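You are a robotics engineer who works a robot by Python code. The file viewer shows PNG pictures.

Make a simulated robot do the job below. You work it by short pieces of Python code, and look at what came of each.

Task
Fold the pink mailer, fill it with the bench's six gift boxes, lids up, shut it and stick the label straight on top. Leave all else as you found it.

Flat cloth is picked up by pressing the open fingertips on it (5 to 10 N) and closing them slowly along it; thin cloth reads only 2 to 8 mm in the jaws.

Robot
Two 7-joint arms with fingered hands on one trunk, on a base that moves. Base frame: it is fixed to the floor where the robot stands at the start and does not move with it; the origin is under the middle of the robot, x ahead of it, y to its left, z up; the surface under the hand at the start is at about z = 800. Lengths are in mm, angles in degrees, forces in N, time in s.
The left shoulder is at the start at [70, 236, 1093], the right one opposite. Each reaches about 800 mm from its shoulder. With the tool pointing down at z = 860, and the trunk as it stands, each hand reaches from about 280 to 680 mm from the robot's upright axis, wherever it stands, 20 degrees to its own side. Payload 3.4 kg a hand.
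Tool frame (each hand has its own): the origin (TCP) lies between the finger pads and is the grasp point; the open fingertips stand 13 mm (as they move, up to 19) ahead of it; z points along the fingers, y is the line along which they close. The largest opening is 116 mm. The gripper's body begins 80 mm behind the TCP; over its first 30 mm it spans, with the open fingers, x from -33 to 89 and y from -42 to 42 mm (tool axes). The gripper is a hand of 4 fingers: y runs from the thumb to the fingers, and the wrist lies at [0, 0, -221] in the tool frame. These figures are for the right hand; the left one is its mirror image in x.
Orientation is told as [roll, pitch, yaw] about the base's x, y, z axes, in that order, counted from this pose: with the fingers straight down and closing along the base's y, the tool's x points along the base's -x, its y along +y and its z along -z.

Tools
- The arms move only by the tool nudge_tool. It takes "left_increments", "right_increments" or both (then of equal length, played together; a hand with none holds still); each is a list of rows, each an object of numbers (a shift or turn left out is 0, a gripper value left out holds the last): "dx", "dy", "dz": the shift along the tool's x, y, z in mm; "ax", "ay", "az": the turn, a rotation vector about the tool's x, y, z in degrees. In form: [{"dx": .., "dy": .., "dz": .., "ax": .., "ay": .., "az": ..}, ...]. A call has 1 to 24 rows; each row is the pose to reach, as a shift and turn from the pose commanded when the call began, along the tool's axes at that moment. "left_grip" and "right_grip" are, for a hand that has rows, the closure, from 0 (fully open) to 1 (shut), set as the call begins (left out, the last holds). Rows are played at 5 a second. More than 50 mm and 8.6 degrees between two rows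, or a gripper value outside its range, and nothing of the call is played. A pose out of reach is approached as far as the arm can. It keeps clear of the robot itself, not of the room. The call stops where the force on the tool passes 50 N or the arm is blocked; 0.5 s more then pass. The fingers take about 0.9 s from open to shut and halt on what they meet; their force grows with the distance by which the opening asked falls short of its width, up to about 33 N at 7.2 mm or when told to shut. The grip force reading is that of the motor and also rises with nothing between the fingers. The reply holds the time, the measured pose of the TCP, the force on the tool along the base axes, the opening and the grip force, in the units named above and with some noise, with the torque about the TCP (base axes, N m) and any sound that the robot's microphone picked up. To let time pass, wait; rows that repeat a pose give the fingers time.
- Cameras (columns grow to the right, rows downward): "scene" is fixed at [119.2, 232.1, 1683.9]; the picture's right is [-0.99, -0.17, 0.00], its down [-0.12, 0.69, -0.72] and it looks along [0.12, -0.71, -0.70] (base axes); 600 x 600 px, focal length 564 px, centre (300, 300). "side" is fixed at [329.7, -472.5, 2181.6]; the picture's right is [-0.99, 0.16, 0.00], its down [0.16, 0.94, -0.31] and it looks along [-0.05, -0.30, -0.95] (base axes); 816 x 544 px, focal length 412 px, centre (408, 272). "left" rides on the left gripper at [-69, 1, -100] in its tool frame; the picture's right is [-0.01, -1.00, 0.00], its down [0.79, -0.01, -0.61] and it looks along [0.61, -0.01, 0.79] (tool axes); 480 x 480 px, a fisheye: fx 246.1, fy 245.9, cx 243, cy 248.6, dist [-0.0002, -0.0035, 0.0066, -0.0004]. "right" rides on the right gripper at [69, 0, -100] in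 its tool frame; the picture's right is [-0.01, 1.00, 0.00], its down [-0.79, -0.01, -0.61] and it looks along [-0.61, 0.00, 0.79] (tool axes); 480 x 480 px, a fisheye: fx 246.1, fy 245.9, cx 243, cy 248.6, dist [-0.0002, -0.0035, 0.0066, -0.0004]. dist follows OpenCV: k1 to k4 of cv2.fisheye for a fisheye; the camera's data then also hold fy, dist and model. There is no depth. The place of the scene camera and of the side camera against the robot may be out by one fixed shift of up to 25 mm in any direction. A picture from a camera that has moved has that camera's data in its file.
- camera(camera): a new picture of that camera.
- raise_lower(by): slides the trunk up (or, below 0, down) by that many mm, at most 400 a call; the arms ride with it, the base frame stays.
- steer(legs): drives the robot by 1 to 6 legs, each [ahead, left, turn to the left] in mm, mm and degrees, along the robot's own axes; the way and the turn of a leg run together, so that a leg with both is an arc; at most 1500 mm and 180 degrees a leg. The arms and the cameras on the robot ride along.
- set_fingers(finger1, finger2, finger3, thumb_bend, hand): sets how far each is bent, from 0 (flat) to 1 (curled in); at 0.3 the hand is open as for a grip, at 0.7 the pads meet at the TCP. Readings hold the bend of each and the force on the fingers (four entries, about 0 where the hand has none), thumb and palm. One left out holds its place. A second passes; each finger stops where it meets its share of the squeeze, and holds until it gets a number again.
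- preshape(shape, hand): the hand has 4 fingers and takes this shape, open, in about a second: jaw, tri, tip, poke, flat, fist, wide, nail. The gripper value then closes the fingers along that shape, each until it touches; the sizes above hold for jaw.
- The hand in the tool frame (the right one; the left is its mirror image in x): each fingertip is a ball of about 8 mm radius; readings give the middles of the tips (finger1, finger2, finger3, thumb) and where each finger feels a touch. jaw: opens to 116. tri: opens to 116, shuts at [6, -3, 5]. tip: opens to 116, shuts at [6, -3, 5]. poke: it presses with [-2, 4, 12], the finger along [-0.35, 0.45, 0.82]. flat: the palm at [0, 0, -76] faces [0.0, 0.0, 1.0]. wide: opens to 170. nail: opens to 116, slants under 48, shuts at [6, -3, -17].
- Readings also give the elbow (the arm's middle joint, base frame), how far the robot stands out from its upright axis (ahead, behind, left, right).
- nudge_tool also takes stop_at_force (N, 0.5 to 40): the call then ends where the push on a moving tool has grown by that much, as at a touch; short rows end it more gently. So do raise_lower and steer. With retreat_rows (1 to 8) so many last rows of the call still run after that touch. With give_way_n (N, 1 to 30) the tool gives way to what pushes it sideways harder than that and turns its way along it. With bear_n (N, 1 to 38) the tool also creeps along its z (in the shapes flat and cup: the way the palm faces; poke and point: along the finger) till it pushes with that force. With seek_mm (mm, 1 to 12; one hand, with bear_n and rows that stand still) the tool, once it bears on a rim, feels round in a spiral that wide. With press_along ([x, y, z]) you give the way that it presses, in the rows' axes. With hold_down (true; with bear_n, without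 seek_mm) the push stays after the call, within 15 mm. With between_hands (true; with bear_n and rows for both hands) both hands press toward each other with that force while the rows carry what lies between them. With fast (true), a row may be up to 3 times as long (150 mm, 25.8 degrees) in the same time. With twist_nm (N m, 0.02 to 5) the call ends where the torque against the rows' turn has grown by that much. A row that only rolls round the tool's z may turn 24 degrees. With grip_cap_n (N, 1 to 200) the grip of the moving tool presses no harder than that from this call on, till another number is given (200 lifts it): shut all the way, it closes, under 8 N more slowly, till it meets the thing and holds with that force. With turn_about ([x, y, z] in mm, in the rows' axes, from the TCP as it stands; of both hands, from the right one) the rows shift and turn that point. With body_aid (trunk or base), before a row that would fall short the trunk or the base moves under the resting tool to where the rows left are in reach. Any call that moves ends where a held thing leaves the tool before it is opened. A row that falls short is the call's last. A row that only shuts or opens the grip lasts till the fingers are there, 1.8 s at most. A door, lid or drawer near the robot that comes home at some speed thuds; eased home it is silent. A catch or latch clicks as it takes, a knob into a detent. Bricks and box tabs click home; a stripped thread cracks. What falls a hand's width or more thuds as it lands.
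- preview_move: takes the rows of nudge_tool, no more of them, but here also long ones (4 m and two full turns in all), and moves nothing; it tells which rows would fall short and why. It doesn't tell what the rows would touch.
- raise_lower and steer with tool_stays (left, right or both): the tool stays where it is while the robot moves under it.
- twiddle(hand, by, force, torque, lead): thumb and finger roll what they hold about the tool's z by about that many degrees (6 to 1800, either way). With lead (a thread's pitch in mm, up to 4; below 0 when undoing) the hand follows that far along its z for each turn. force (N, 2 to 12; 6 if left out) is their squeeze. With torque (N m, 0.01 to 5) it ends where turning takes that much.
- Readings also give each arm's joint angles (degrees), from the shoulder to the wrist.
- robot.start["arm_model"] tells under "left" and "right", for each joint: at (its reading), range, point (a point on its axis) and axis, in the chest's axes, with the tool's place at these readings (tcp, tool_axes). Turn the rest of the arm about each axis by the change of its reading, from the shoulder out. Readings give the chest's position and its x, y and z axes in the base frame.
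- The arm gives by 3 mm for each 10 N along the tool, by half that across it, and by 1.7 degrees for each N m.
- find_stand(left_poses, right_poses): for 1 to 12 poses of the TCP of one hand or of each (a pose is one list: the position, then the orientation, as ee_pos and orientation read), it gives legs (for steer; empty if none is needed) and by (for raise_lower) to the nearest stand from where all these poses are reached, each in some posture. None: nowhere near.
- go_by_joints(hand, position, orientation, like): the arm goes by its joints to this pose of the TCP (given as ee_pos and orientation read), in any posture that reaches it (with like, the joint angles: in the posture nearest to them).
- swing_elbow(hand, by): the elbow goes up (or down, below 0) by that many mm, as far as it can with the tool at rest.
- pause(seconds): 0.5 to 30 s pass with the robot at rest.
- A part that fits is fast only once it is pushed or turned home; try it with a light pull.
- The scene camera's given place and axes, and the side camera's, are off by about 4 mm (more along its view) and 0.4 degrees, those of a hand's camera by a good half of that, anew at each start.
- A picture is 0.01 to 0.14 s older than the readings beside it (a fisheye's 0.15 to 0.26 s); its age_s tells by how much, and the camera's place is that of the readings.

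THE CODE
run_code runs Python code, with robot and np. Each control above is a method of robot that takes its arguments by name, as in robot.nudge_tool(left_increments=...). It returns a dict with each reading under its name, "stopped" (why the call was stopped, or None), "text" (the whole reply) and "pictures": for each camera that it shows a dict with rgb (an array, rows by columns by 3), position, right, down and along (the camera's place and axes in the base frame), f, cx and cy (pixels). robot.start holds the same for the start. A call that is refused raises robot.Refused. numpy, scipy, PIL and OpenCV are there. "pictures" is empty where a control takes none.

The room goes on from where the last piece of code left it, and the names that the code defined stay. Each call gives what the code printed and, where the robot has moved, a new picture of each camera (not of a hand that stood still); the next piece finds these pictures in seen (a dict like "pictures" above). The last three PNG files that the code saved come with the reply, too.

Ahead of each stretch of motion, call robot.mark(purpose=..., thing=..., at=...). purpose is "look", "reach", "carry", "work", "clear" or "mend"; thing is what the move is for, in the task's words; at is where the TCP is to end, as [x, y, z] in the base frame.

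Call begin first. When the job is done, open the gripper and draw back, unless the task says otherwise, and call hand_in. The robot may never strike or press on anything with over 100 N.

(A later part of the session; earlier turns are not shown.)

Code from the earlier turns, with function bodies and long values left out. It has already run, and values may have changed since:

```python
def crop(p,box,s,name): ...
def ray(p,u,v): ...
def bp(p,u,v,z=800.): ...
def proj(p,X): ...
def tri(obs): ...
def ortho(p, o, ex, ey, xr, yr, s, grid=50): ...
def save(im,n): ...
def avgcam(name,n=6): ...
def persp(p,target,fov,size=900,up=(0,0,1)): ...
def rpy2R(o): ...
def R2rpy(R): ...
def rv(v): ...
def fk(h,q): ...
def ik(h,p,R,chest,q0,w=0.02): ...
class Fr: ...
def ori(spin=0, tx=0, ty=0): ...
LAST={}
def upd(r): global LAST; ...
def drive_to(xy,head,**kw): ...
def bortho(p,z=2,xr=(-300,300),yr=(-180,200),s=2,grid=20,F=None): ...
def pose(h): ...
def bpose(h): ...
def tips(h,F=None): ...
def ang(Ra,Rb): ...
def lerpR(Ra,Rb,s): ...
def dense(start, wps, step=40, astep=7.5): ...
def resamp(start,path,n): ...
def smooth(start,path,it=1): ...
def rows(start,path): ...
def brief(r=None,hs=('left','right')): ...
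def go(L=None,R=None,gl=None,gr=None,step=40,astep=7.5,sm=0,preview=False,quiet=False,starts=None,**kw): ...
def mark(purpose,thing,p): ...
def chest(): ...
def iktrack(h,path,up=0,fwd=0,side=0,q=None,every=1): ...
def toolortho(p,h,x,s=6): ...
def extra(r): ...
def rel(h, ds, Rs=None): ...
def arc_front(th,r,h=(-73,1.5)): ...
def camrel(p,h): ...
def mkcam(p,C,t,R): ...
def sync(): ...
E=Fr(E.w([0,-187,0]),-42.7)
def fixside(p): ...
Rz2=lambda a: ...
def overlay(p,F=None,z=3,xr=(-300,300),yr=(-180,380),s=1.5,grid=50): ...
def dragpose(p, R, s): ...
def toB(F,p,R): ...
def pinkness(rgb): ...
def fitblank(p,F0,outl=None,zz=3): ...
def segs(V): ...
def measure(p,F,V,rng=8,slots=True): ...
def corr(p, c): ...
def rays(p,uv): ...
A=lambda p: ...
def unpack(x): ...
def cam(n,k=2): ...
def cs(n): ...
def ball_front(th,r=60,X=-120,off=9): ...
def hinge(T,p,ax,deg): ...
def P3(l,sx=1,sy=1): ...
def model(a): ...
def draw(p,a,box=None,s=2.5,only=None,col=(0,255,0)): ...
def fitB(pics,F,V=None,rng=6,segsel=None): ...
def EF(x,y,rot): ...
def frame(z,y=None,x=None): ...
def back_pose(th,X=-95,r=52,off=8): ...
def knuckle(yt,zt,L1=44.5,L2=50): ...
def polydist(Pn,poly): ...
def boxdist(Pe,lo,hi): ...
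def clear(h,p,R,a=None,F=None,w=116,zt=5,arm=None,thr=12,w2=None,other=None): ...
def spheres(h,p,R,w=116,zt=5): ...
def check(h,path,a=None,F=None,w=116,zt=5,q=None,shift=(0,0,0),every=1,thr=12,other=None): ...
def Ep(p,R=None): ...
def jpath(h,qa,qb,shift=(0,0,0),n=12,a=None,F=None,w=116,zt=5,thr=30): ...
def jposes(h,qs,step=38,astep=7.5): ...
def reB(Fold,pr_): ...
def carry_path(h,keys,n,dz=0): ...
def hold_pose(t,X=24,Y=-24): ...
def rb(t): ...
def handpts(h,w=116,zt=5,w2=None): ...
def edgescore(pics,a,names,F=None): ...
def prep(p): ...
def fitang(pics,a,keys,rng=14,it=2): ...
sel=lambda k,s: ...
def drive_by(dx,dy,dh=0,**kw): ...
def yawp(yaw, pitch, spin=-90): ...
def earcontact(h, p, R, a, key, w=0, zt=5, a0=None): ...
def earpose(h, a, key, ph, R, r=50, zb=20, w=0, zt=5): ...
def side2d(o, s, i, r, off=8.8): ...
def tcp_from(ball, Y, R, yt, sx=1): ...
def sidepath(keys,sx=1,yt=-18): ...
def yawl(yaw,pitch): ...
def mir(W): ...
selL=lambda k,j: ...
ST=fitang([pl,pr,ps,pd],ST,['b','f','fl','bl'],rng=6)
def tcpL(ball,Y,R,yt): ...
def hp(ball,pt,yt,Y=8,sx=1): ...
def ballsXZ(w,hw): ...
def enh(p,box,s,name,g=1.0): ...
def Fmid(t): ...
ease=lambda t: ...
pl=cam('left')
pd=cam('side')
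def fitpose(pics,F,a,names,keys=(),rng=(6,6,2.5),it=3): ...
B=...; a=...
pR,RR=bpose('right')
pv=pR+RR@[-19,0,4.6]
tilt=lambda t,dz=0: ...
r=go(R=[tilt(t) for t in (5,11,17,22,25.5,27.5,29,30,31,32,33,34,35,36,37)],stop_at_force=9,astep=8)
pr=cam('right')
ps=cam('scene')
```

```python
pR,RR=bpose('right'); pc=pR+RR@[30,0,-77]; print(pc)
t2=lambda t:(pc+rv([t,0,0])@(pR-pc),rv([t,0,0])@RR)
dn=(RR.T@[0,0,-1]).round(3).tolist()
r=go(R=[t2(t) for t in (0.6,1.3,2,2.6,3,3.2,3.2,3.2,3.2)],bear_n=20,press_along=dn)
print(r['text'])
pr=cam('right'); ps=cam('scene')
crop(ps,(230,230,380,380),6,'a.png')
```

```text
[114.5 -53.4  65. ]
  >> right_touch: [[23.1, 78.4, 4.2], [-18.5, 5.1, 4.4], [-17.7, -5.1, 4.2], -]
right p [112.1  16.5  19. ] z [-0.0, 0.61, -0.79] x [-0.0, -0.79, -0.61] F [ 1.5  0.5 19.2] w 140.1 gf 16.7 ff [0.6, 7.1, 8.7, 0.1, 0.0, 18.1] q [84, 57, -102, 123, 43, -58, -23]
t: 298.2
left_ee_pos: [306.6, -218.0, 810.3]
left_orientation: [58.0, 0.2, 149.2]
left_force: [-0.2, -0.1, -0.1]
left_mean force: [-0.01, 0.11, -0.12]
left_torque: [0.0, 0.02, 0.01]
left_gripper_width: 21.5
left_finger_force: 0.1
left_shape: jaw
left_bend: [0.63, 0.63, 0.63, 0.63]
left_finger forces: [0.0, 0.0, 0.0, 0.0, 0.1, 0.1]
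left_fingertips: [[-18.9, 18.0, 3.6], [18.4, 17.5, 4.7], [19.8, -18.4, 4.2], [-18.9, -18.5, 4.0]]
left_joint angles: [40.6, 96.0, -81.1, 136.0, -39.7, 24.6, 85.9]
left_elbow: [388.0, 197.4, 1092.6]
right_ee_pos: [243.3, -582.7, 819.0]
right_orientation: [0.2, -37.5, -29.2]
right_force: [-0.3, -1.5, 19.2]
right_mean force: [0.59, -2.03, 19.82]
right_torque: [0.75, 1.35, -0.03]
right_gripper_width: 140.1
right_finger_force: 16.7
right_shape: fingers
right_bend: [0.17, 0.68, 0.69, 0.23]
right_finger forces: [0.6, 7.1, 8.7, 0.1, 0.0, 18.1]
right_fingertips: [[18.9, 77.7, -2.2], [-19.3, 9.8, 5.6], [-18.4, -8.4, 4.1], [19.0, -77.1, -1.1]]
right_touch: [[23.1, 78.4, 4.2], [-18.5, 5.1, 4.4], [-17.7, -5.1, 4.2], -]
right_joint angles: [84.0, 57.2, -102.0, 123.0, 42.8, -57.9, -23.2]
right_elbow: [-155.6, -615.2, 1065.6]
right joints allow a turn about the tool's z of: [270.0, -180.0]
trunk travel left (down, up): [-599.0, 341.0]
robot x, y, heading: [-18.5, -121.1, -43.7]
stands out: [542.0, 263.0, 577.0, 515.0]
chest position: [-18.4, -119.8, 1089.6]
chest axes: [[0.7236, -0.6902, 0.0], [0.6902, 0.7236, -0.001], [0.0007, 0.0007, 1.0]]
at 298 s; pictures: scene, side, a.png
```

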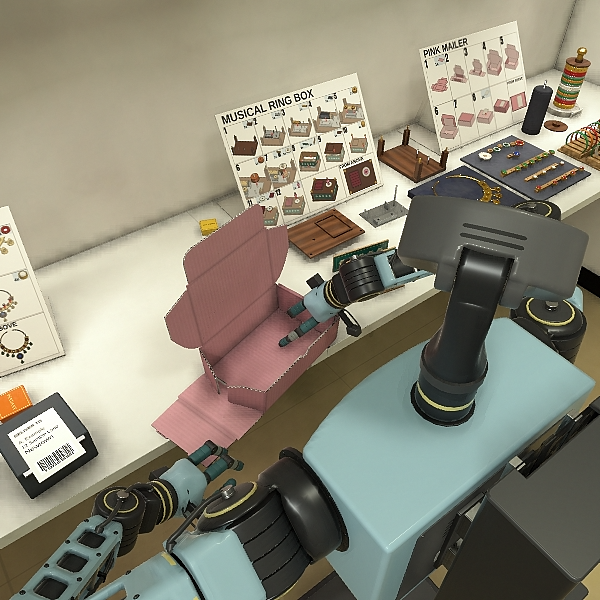

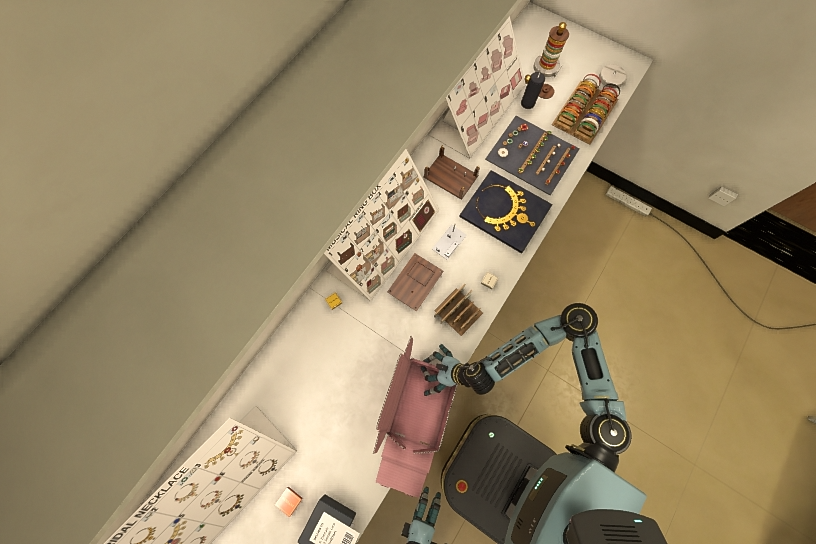

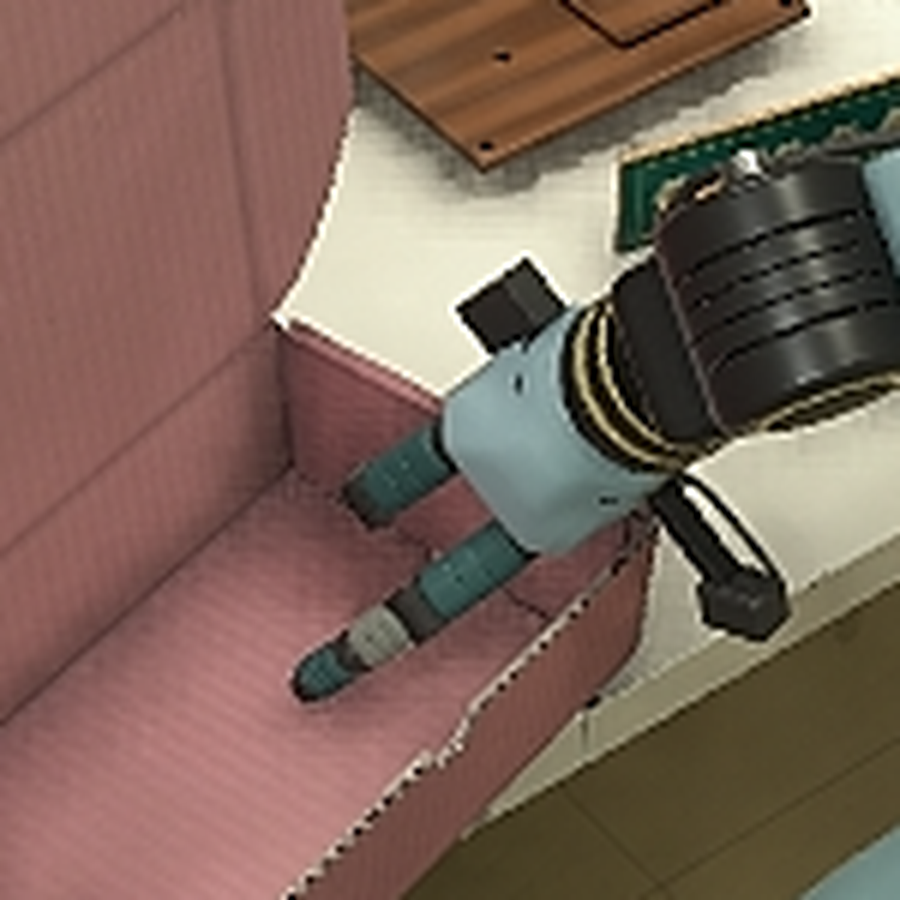

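```python
print([k for k in LAST.keys()])
ps=cam('scene',8); pd=cam('side',8); pr=cam('right',4)
enh(ps,(265,275,350,360),12,'a.png',0.8); enh(pd,(405,340,475,400),14,'b.png',0.8); enh(pr,(100,0,400,480),2.5,'c.png',0.5)
print(robot.start['text'][:1500])
```

```text
['stopped', 'text', 't', 'left_ee_pos', 'left_orientation', 'left_force', 'left_torque', 'left_gripper_width', 'left_finger_force', 'left_shape', 'left_bend', 'left_finger forces', 'left_fingertips', 'left_joint angles', 'left_elbow', 'right_ee_pos', 'right_orientation', 'right_force', 'right_torque', 'right_gripper_width', 'right_finger_force', 'right_shape', 'right_bend', 'right_finger forces', 'right_fingertips', 'right_joint angles', 'right_elbow', 'trunk travel left (down, up)', 'robot x, y, heading', 'stands out', 'chest position', 'chest axes', 'arm_model', "left joints allow a turn about the tool's z of", "right joints allow a turn about the tool's z of", 'left_mean force', 'left_still pressing with', 'left_touch', 'right_mean force', 'right_touch', 'right_still pressing with', 'stopped in row 7 (right hand)']
t: 0.0
left_ee_pos: [474.3, -16.6, 952.4]
left_orientation: [0.1, 0.1, 0.0]
left_force: [-0.4, 0.3, 0.1]
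left_torque: [-0.02, 0.0, -0.01]
left_gripper_width: 116.0
left_finger_force: 0.0
left_shape: jaw
left_bend: [0.3, 0.3, 0.3, 0.3]
left_finger forces: [0.1, 0.0, 0.1, 0.0, 0.0, 0.0]
left_fingertips: [[-18.8, 66.3, 4.9], [19.1, 66.3, 5.1], [19.6, -66.3, 4.6], [-19.0, -66.6, 5.3]]
left_joint angles: [90.3, 9.2, -75.8, 79.4, -92.4, 104.0, -20.0]
left_elbow: [343.0, 252.7, 1102.1]
right_ee_pos: [215.1, -670.6, 953.7]
right_orientation: [0.0, 0.0, 0.0]
right_force: [0.2, 0.3, -1.2]
right_torque: [0.01, -0.02, -0.03]
right_gripper_width: 115.7
right_finger_force: 0.0
right_shape: jaw
right_bend: [0.3, 0.3, 0.3, 0.3]
right_finger forces: [0.1, 0.0, 0.0, 0.0, 0.0, 0.0]
right_fingertips: [[19.0, 65.8, 4.4], [-18.8, 66.6, 5.7], [-18.9, -66.3, 5.0], [19.2, -65.9, 5.1]]
right_joint angles: [47.6, 124.8, -61.2, 85.3, 113.3, -84.3, -124.7]
right_elbow: [-21.5, -474.7, 1196.0]
trunk travel left (down, up): [-600.0, 340.0]
robot x, y, heading: [0.7, -2.5, 0.1]
stands out: [570.0, 263.0, 318.0, 747.0]
chest position: [1.3, -2.5, 1093.5]
chest axes: [[1.0, 0.0, -0.0018], [0.0, 1.0, 0.002], [0.0018, -0.002, 1.0]]
at 298 s; pictures: a.png, b.png, c.png
```

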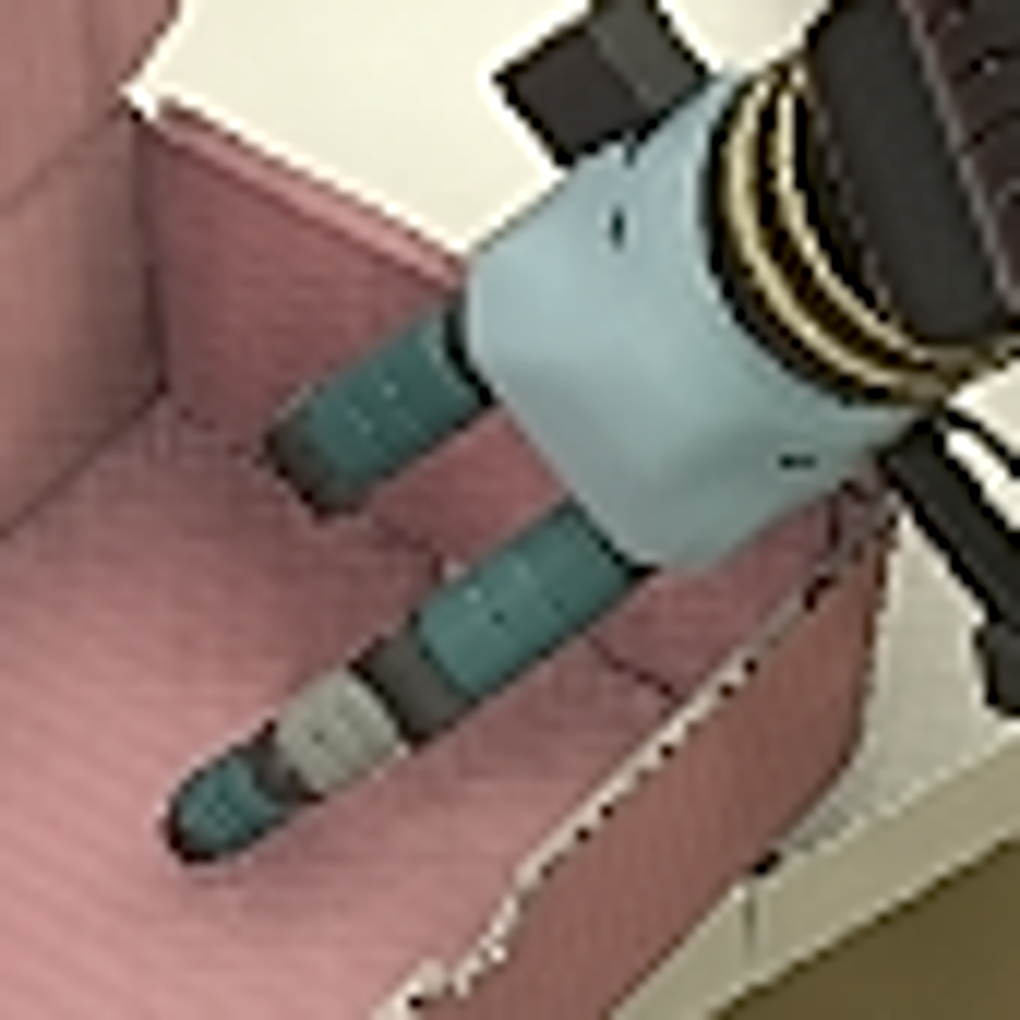

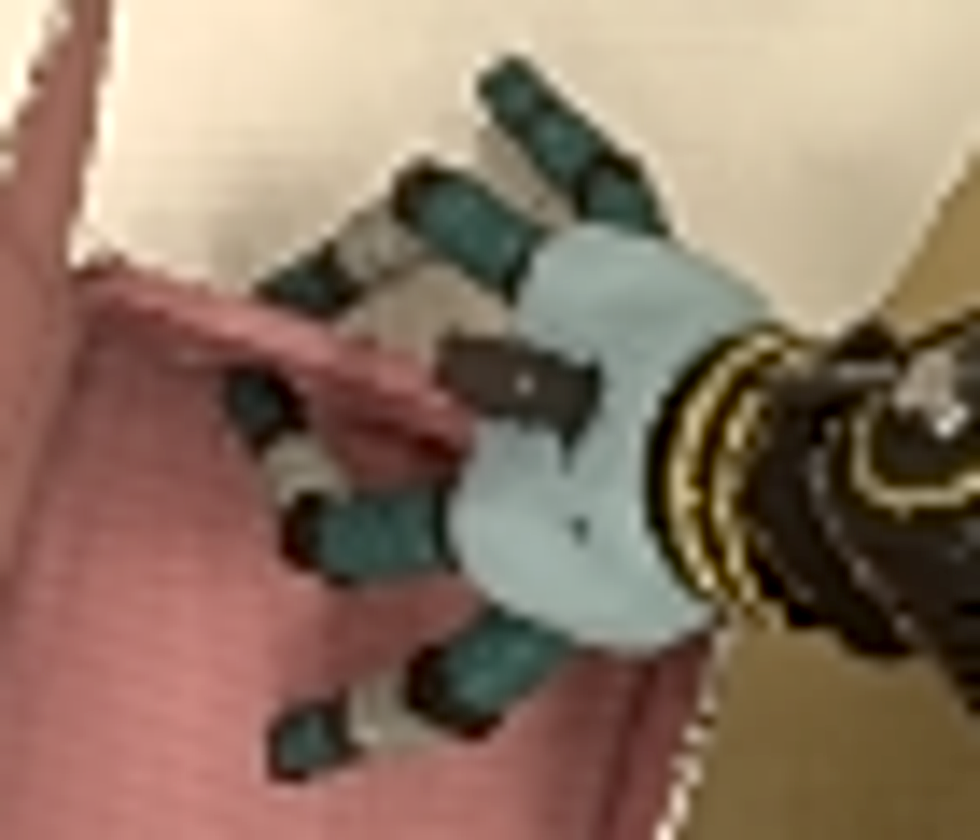

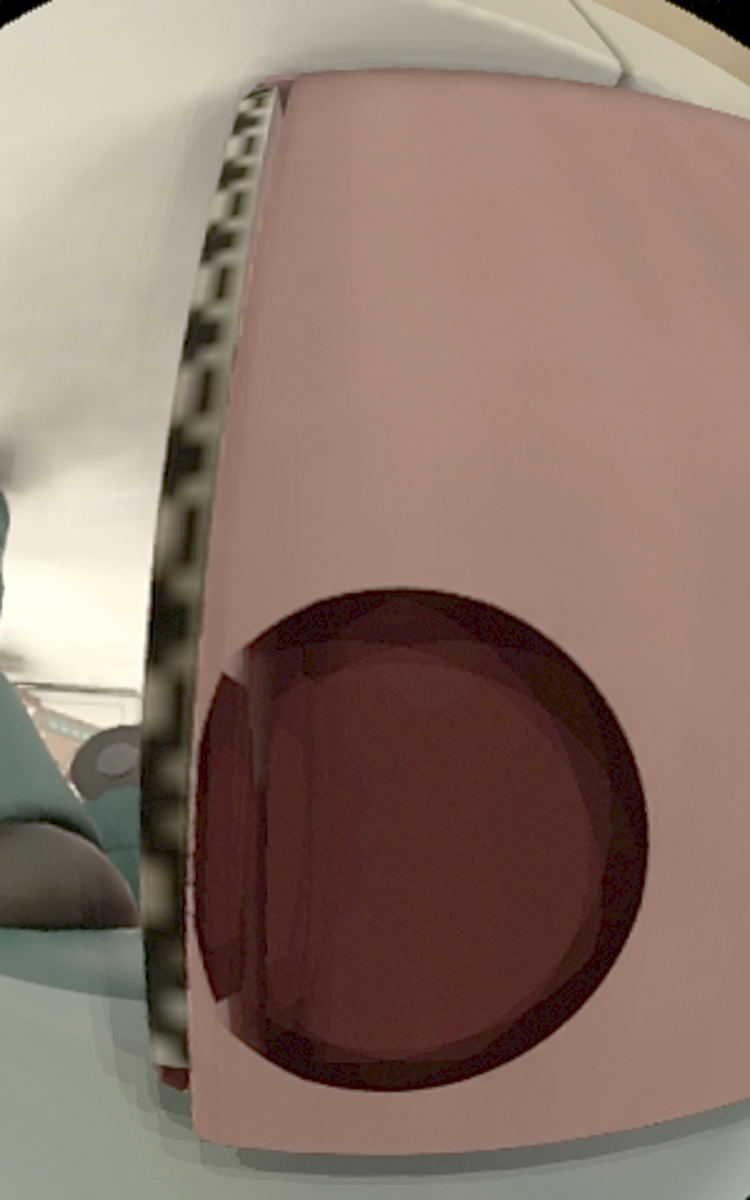

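```python
r=upd(robot.set_fingers(finger2=0.6,hand='right')); extra(r); brief(hs=['right'])
print(LAST['right_bend'],LAST['right_fingertips'])
ps2=cam('scene',8); pd2=cam('side',8)
enh(ps2,(265,275,350,360),12,'a.png',0.8); enh(pd2,(405,340,475,400),14,'b.png',0.8)
```

```text
>> right_touch: [-, [-18.7, 17.0, 7.4], [-18.1, 7.6, -1.5], -]
  >> heard: click, click
right p [113.2  18.6  18.5] z [-0.0, 0.61, -0.79] x [-0.0, -0.79, -0.61] F [-0.4 -0.6 18.6] w 145.8 gf 14.6 ff [0.1, 3.5, 4.9, 0.1, 0.1, 19.7] q [84, 57, -102, 123, 42, -58, -23]
[0.1, 0.59, 0.75, 0.23] [[18.7, 84.0, -5.2], [-19.0, 24.3, 6.0], [-19.3, 0.4, -1.0], [19.0, -77.1, -1.1]]
at 300 s; pictures: scene, right, side, a.png, b.png
```

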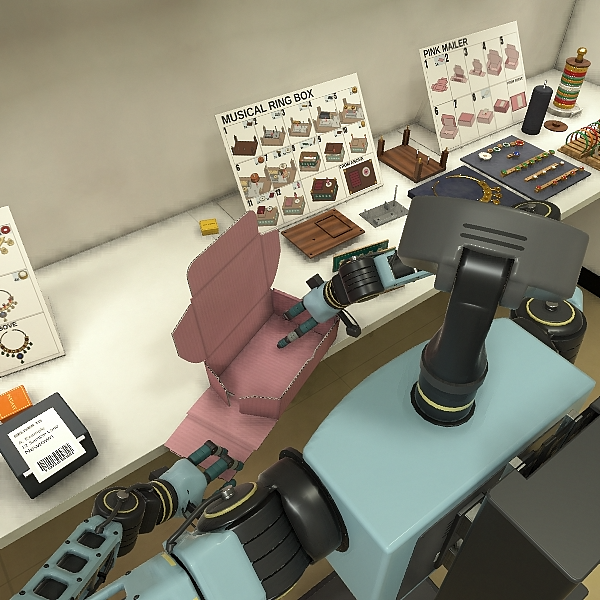

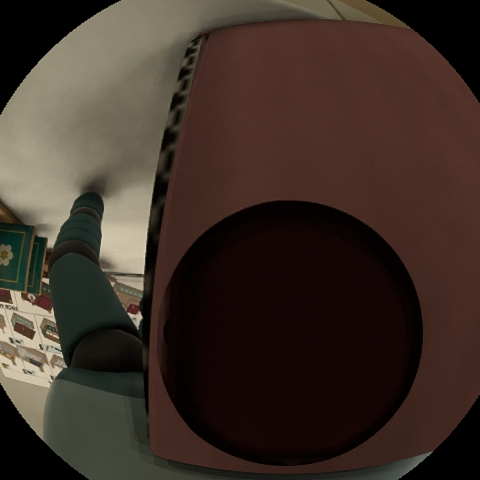

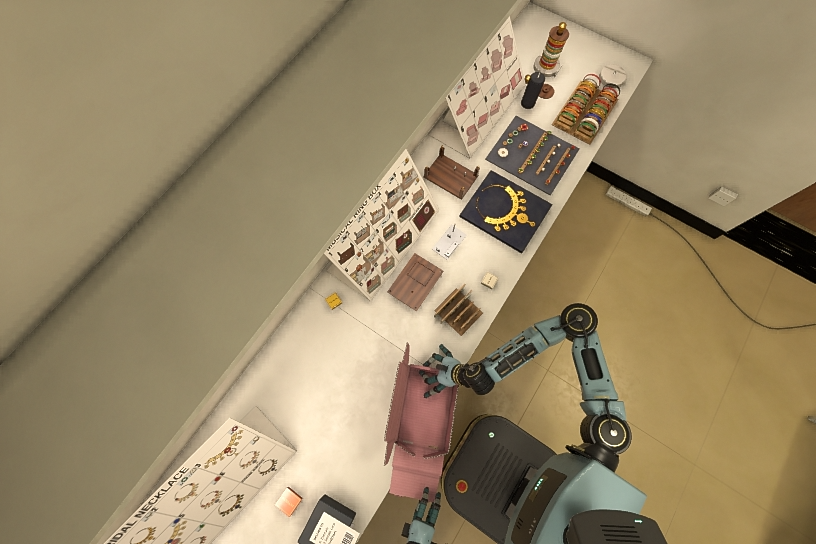

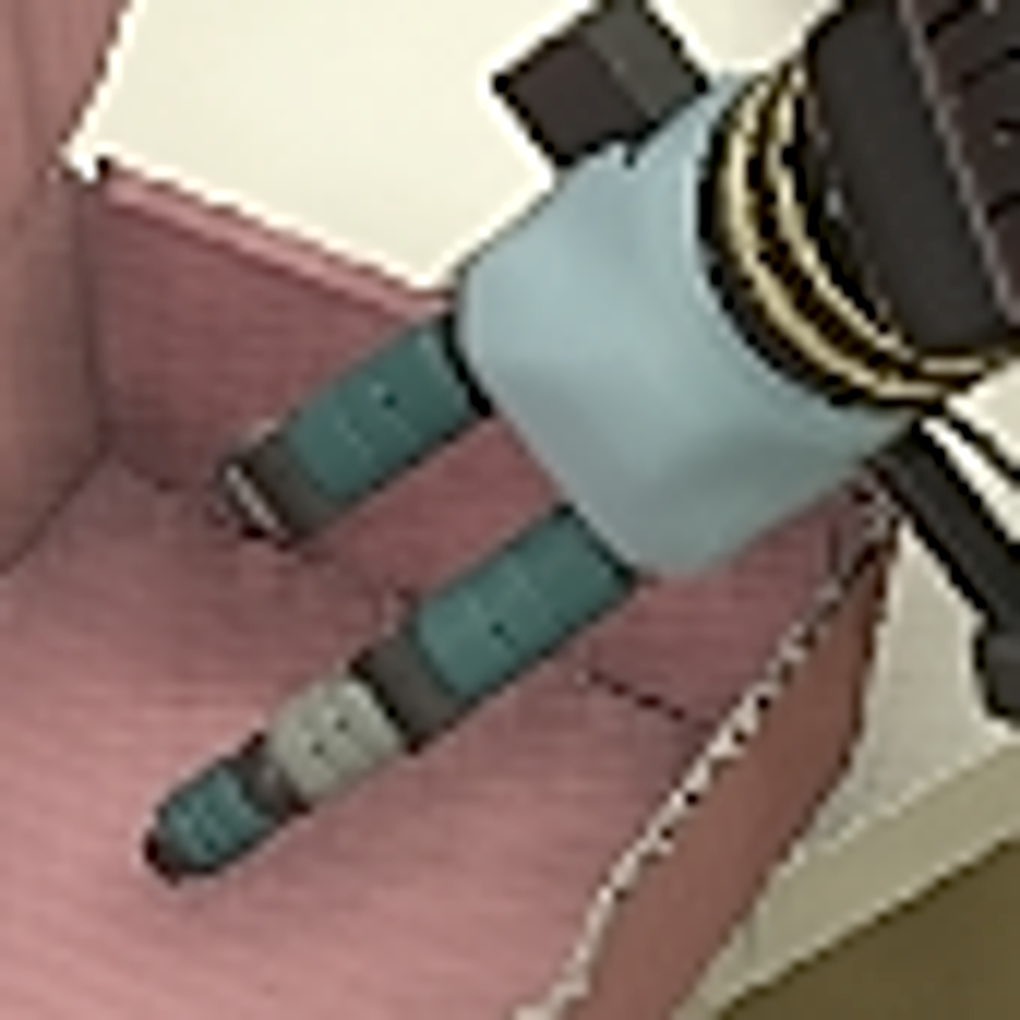

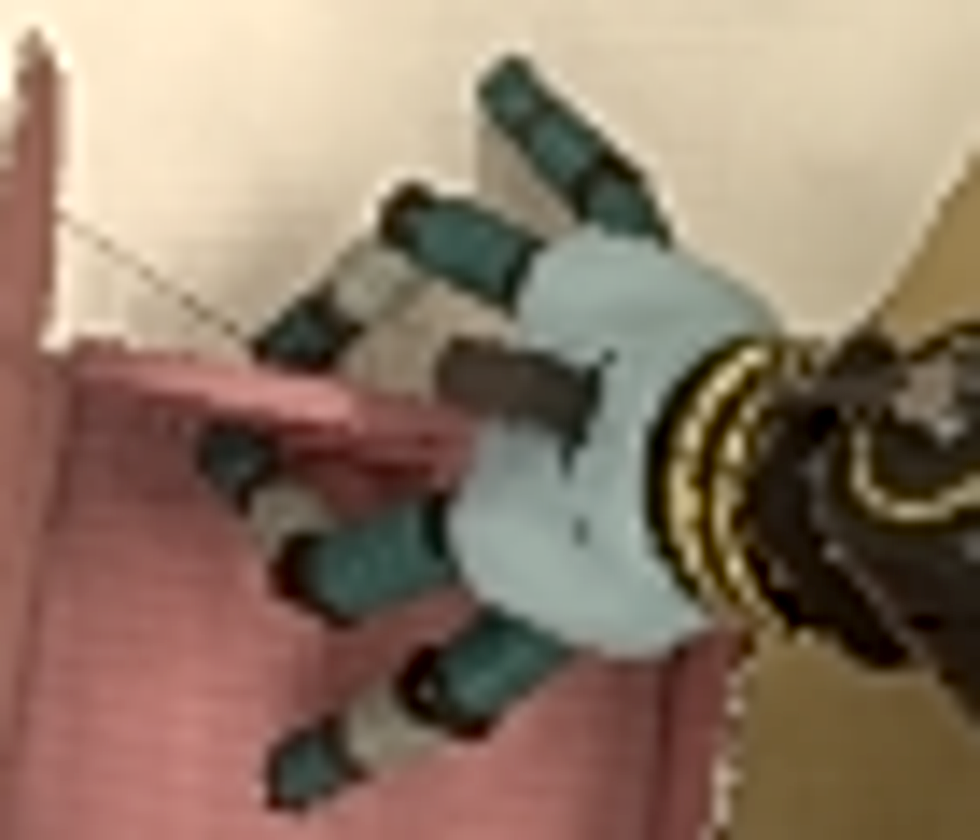

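```python
ST.update({'or':90,'sr':90,'ir':90})
pl=cam('left'); pr=cam('right'); ps=ps2; pd=pd2
pivB=np.array([113,-64,0.]); 
def rotB(F,pv,d): 
    o=pv+rv([0,0,d])@(-pv); return Fr(F.w([o[0],o[1],0]),F.head+d)
pp=[prep(x) for x in (ps,pd,pl)]
ds=np.arange(2,14,.5); s=[edgescore(pp,ST,['ol','il','f','fl','bl','dl','dr','tuck'],rotB(B,pivB,d)) for d in ds]; d=ds[int(np.argmax(s))]; print(d)
B,a=fitpose([ps,pd,pl],rotB(B,pivB,d),ST,['ol','il','f','fl','bl','dr','dl','tuck'],['f','fl','b','bl'],rng=(3,3,1))
brief(); p,R=bpose('left'); print([ (p+R@np.array(t)).round(1) for t in LAST['left_fingertips']])
save(np.hstack([draw(pl,a,s=1.7),draw(ps,a,(130,240,370,480),s=3.4)]),'a.png')
save(draw(pd,a,(330,330,510,510),s=5),'b.png')
```

```text
9.0
E [26.2 28.8  0. ] 22.41 {'f': 87.5, 'fl': 62.5, 'b': 84.3, 'bl': 65.7}
left p [-240.7  -52.1   10.4] z [0.83, -0.15, -0.53] x [0.18, 0.98, 0.0] F [-0.3 -0.1 -0.2] w 21.4 gf 0.1 ff [0.0, 0.0, 0.2, 0.1, 0.1, 0.0] q [41, 96, -81, 136, -40, 25, 86]
right p [125.   17.1  18.5] z [0.09, 0.61, -0.79] x [-0.12, -0.78, -0.61] F [-0.5 -0.5 18.6] w 145.8 gf 14.6 ff [0.1, 3.5, 4.9, 0.1, 0.1, 19.7] q [84, 57, -102, 123, 42, -58, -23]
[array([-231.7,  -73. ,   23.7]), array([-224.3,  -36.5,   22.8]), array([-243.1,  -31.4,   -7.4]), array([-250.4,  -69.4,   -7.5])]
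at 300 s; pictures: a.png, b.png
```

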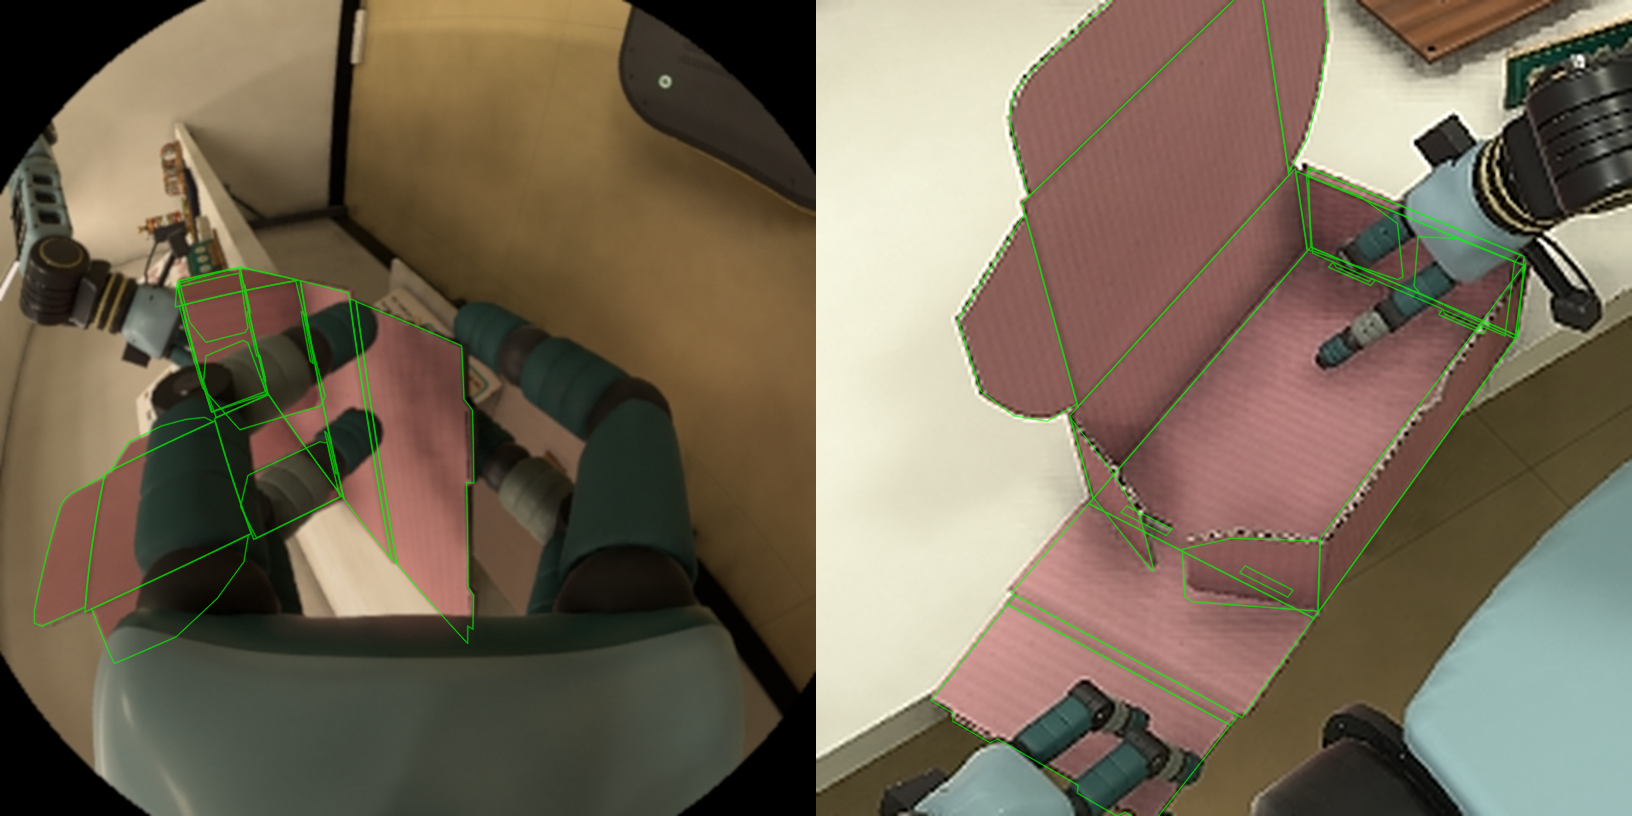

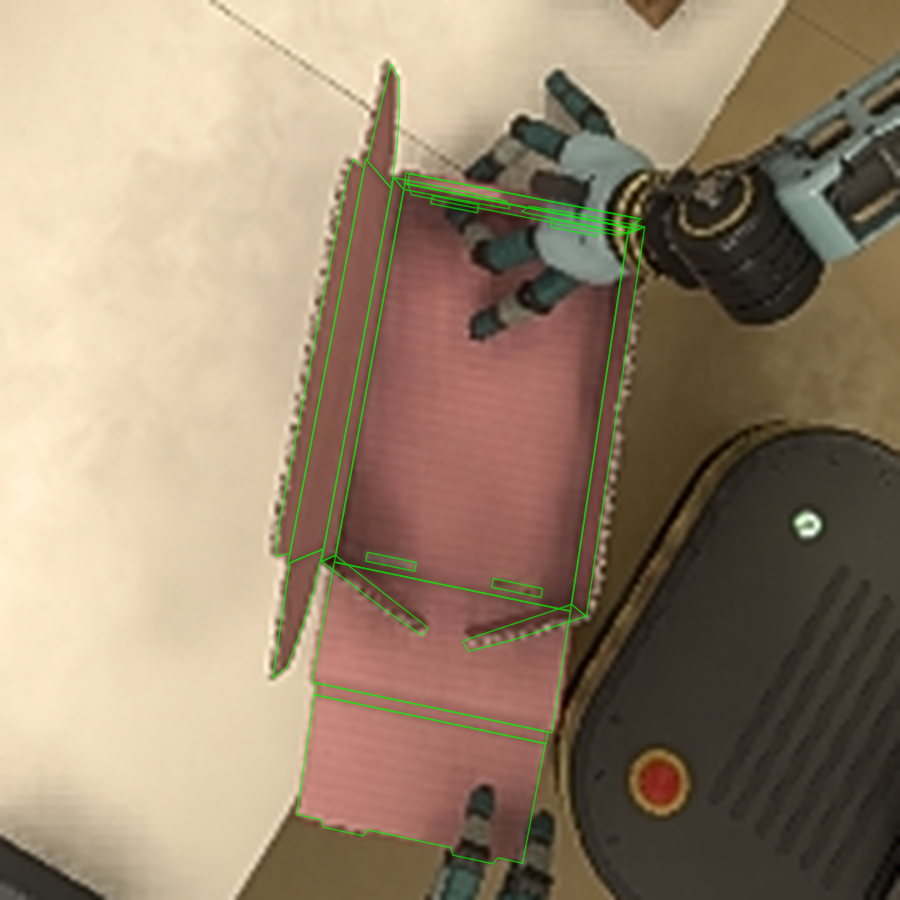

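```python
ST.update(a); ST.update(f=85,fl=65,bl=66)
Rsp=spheres('right',*bpose('right'),w=140)
KL=[(3,2,2,-50,58,50),(8,4,4,-48,57,50),(14,7,7,-44,56,50),(20,9,9,-38,55,50),(32,11,11,-28,55,49),(45,9,9,-16,55,49),(60,8,8,-5,53,49),(76,9,8,0,50,49),(90,13,12,0,47,48),(92,22,18,0,44,47),(92,40,20,3,41,46),(92,55,22,6,34,40),(92,66,22,8,22,26)]
PL,AL=sidepath(KL,-1)
PL+=[hp((103,80),10,-18,10,-1),hp((67,72),-17,18,10,-1),hp((61,50),4,34,10,-1),hp((124.8,27),0,-12,10,-1)]; AL+=[AL[-1]]*4
q=check('left',PL,None,w=20,other=Rsp,thr=14)
r=go(L=PL,preview=True)
```

```text
0 [-236.  -50.   22.] [38, 99, -80, 142, -40, 13, 91] ERR 3.6 {}
1 [-235.  -48.   36.] [35, 100, -74, 142, -41, 16, 96] ERR 9.5 {}
2 [-231.  -44.   55.] [32, 100, -66, 142, -44, 19, 103] ERR 14.7 {}
3 [-225.  -38.   70.] [28, 100, -56, 142, -49, 22, 113] ERR 16.8 {}
4 [-209.  -28.   95.] [24, 97, -44, 142, -57, 26, 129] ERR 16.0 {}
5 [-192.  -16.  113.] [22, 92, -35, 142, -68, 30, 144] ERR 10.4 {}
6 [-166.   -5.  130.] [30, 80, -35, 142, -86, 42, 165] ERR 1.8 {}
7 [-132.    0.  142.] [19, 39, -15, 139, -109, 82, 170]  {}
8 [-94.   0. 141.] [24, 22, -19, 133, -121, 96, 170]  {}
9 [-77.   0. 134.] [27, 17, -23, 130, -126, 100, 170]  {}
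10 [-62.   3. 120.] [29, 15, -26, 126, -129, 100, 170]  {}
11 [-58.   6. 105.] [32, 12, -29, 122, -133, 106, 170]  {}
12 [-67.   8.  93.] [37, 11, -33, 116, -133, 113, 170] ERR 8.4 {}
13 [-86.  10.  88.] [46, 18, -41, 111, -123, 113, 170] ERR 28.4 {}
14 [-83.  10.  82.] [130, -8, -138, 85, -36, 72, 170]  {}
15 [-95.  10.  53.] [137, 4, -143, 108, -39, 41, 170]  {}
16 [-113.   10.   32.] [135, 3, -145, 107, -40, 42, 170] ERR 1.9 {}
25 rows; left hand would fall short: row 3, 4, 5, 6, 7, 8 (row 3: joint 4 at its end (1 is at the shoulder); short by 7.0 mm and 1.0 degrees; another posture of the arm reaches the last pose; with body_aid the robot looks for a place from which the rows are in reach)
left fingertips at the last pose, as now bent (base frame): [[298.0, -370.0, 828.0], [333.0, -383.0, 828.0], [346.0, -350.0, 828.0], [310.0, -336.0, 828.0]]
at 300 s; pictures: scene, side
```

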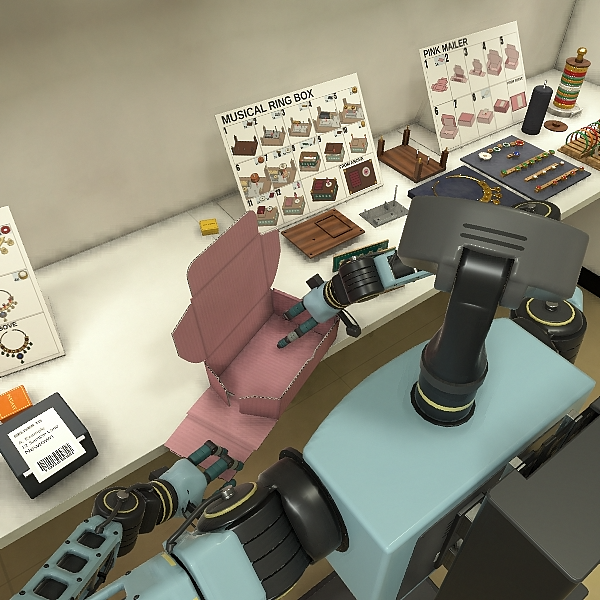

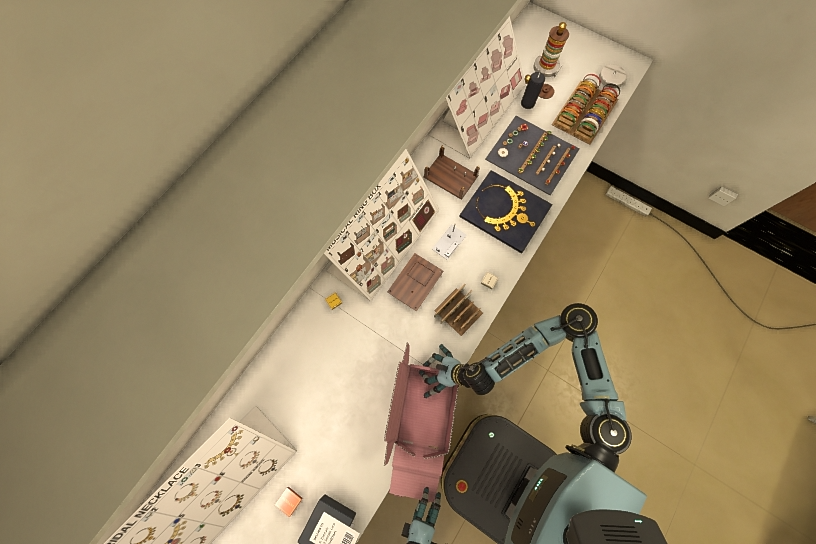

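```python
pR,RR=bpose('right'); pL,RL=bpose('left')
pivB=pR+RR@[31.5,0,-90]; pivB[2]=0; print(pivB)
cR=(pR+[0,0,-5.6],rv(RR[:,1]*-2.7)@RR); print(cR[1][:,2])
n=14; ts=[ease(x) for x in np.linspace(0,1,n+1)[1:]]; dtot=-24
PR=[(pivB+rv([0,0,dtot*t])@(cR[0]-pivB),rv([0,0,dtot*t])@cR[1]) for t in ts]
PLn=[];Fs=[];As=[]
for i,t in enumerate(ts):
    u=(i+1)/n; o=np.interp(u,[0,.15,.4,.7,1],[0,1.5,10,22,32]); s=np.interp(o,[0,8,20,32],[0,4,9,11])
    P_,A_=sidepath([(o,s,s,np.interp(u,[0,.4,1],[-52,-48,-25]),np.interp(u,[0,1],[58,55]),np.interp(u,[0,.4,1],[54,51,49]))],-1)
    F=rotB(B,pivB,dtot*t); R=rv([0,0,-10*(1-min(1,u*1.3))])@P_[0][1]
    PLn.append(toB(F,P_[0][0],R)); Fs.append(F); As.append(A_[0])
qL=np.array(LAST['left_joint angles']); print(pL)
for (p,R),F,a_ in zip(PLn,Fs,As):
    qL,e,pts=ik('left',B.w(p),B.R@R,chest(),qL); print(p.round(),qL.round(),round(e,1),clear('left',p,R,None,F,20,5,pts,16))
q=check('right',PR[3::5],None,w=140,thr=-50)
print(E.l(Fs[-1].o),Fs[-1].head-E.head)
r=go(L=PLn,R=PR,starts={'right':cR},preview=True)
```

```text
[112.6 -62.    0. ]
[ 0.1  0.6 -0.8]
[-240.7  -52.1   10.4]
[-239.  -49.   14.] [ 40.  96. -80. 137. -43.  23.  90.] 0.0 {}
[-238.  -42.   16.] [ 41.  95. -79. 136. -43.  25.  92.] 0.0 {}
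[-237.  -33.   23.] [ 42.  95. -77. 135. -44.  27.  95.] 0.0 {}
[-235.  -20.   31.] [ 43.  93. -75. 133. -45.  30.  97.] 0.0 {}
[-232.   -6.   38.] [ 45.  91. -73. 130. -46.  34. 100.] 0.0 {}
[-227.   10.   46.] [ 47.  88. -72. 126. -46.  39. 102.] 0.0 {}
[-221.   27.   54.] [ 49.  85. -70. 122. -47.  43. 104.] 0.0 {}
[-213.   44.   62.] [ 52.  81. -69. 118. -48.  48. 106.] 0.0 {'wrist-printer': 12}
[-204.   59.   70.] [ 54.  77. -68. 113. -49.  52. 107.] 0.0 {'wrist-printer': 14}
[-195.   73.   76.] [ 56.  73. -68. 109. -50.  55. 108.] 0.0 {}
[-186.   85.   81.] [ 58.  70. -68. 105. -51.  58. 108.] 0.0 {}
[-178.   94.   86.] [ 60.  66. -68. 101. -51.  61. 109.] 0.0 {}
[-171.  100.   90.] [ 62.  64. -68.  99. -52.  63. 109.] 0.0 {}
[-166.  102.   95.] [ 63.  62. -68.  98. -52.  64. 110.] 0.0 {}
0 [132.  16.  13.] [81, 57, -102, 123, 35, -59, -15]  {}
1 [148.  10.  13.] [80, 55, -101, 123, 33, -69, -4]  {}
2 [156.   5.  13.] [80, 53, -100, 122, 33, -75, 1]  {}
[43.1 79.6  0. ] -1.5916666666666686
14 rows; every row is in reach
left fingertips at the last pose, as now bent (base frame): [[404.0, -339.0, 907.0], [431.0, -365.0, 907.0], [445.0, -351.0, 878.0], [418.0, -324.0, 878.0]]
right fingertips at the last pose, as now bent (base frame): [[279.0, -546.0, 805.0], [252.0, -612.0, 821.0], [232.0, -622.0, 827.0], [152.0, -645.0, 802.0]]
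at 300 s; pictures: scene, side
```

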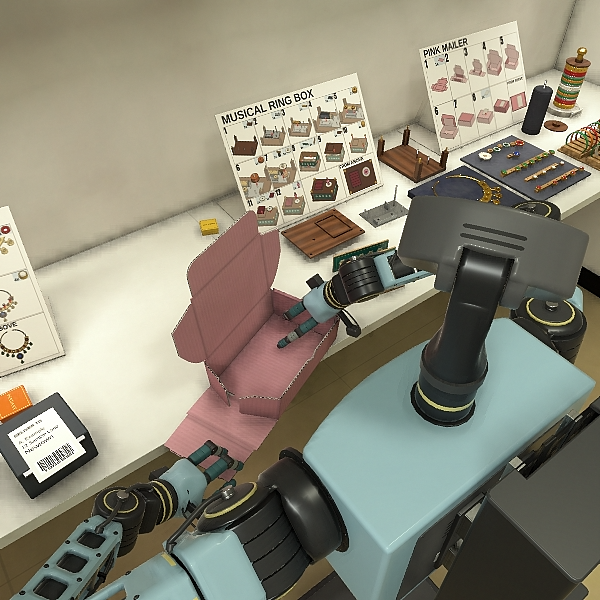

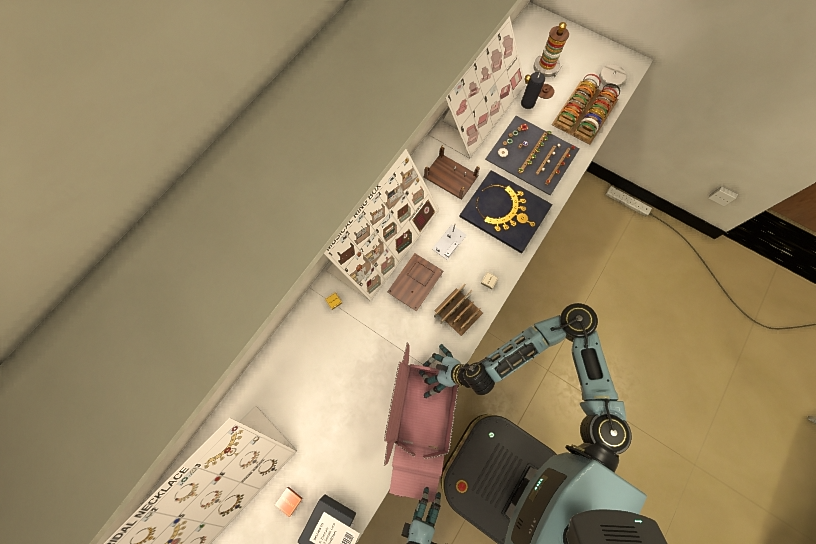

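```python
PLn=[];Fs=[];As=[]
for i,t in enumerate(ts):
    u=(i+1)/n; o=np.interp(u,[0,.15,.4,.7,1],[0,2.5,14,27,35]); s=np.interp(o,[0,8,20,32],[0,4,9,11])
    P_,A_=sidepath([(o,s,s,np.interp(u,[0,.4,1],[-52,-48,-25]),np.interp(u,[0,.5,1],[58,52,52]),np.interp(u,[0,.4,1],[54,50,48]))],-1)
    F=rotB(B,pivB,dtot*t); R=rv([0,0,-10*(1-min(1,u*1.3))])@P_[0][1]
    PLn.append(toB(F,P_[0][0],R)); Fs.append(F); As.append(A_[0])
qL=np.array(LAST['left_joint angles']); bad=0
for (p,R),F,a_ in zip(PLn,Fs,As):
    qL,e,pts=ik('left',B.w(p),B.R@R,chest(),qL); c=clear('left',p,R,None,F,20,5,pts,20)
    if c or e>.5: print(p.round(),qL.round(),round(e,1),c); bad+=min(list(c.values())+[99])<12 or e>.5
if not bad:
    mark('work','pink mailer: turn it square and lift the left side wall',PLn[-1][0])
    r=go(L=PLn,R=PR,starts={'right':cR},step=49,astep=8.5)
    pl=cam('left'); pr=cam('right'); ps=cam('scene'); pd=cam('side')
    B,a=fitpose([ps,pd],Fs[-1],As[-1],['f','dr','dl','tuck','or'],['f','b'],rng=(5,5,3))
    a=fitang([pl,ps,pd],a,['ol','sl','il','fl','bl'],rng=10); brief()
    save(np.hstack([draw(pl,a,s=1.7),draw(ps,a,(130,190,370,430),s=3.4)]),'a.png')
    save(draw(pd,a,(310,310,490,490),s=5),'b.png')
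```

```text
>> left_touch: [-, -, [18.8, -12.4, 6.9], [-17.9, -11.9, 6.6]]
  >> right_touch: [[23.3, 86.1, -0.8], [-18.9, 17.1, 4.9], [-18.0, 5.9, -0.7], -]
left p [-160.1   99.6   98.1] z [0.72, -0.32, -0.62] x [0.4, 0.91, -0.0] F [-3.4 -1.2 -1.6] w 19.9 gf 0.1 ff [0.0, 0.1, 1.4, 0.1, 1.4, 0.0] q [63, 62, -67, 99, -56, 65, 114]
right p [158.4   4.4  20.9] z [0.32, 0.52, -0.79] x [-0.43, -0.66, -0.61] F [ 7.9 -0.9 20.6] w 146.8 gf 16.1 ff [1.9, 2.1, 5.7, 0.1, 0.0, 20.0] q [80, 54, -98, 122, 37, -75, -1]
E [52.4 83.6  0. ] -2.84 {'f': 85.0, 'b': 84.3}
{'ol': 32.0, 'sl': 11.0, 'il': 11.0, 'fl': 72.5, 'bl': 63.0}
left p [-210.7  -34.3   98.1] z [0.79, 0.02, -0.62] x [-0.03, 1.0, -0.0] F [-2.6 -2.5 -1.6] w 19.9 gf 0.1 ff [0.0, 0.1, 1.4, 0.1, 1.4, 0.0] q [63, 62, -67, 99, -56, 65, 114]
right p [117.9  15.5  20.9] z [0.07, 0.61, -0.79] x [-0.11, -0.78, -0.61] F [ 7.5  2.5 20.6] w 146.8 gf 16.1 ff [1.9, 2.1, 5.7, 0.1, 0.0, 20.0] q [80, 54, -98, 122, 37, -75, -1]
at 303 s; pictures: scene, right, left, side, a.png, b.png
```

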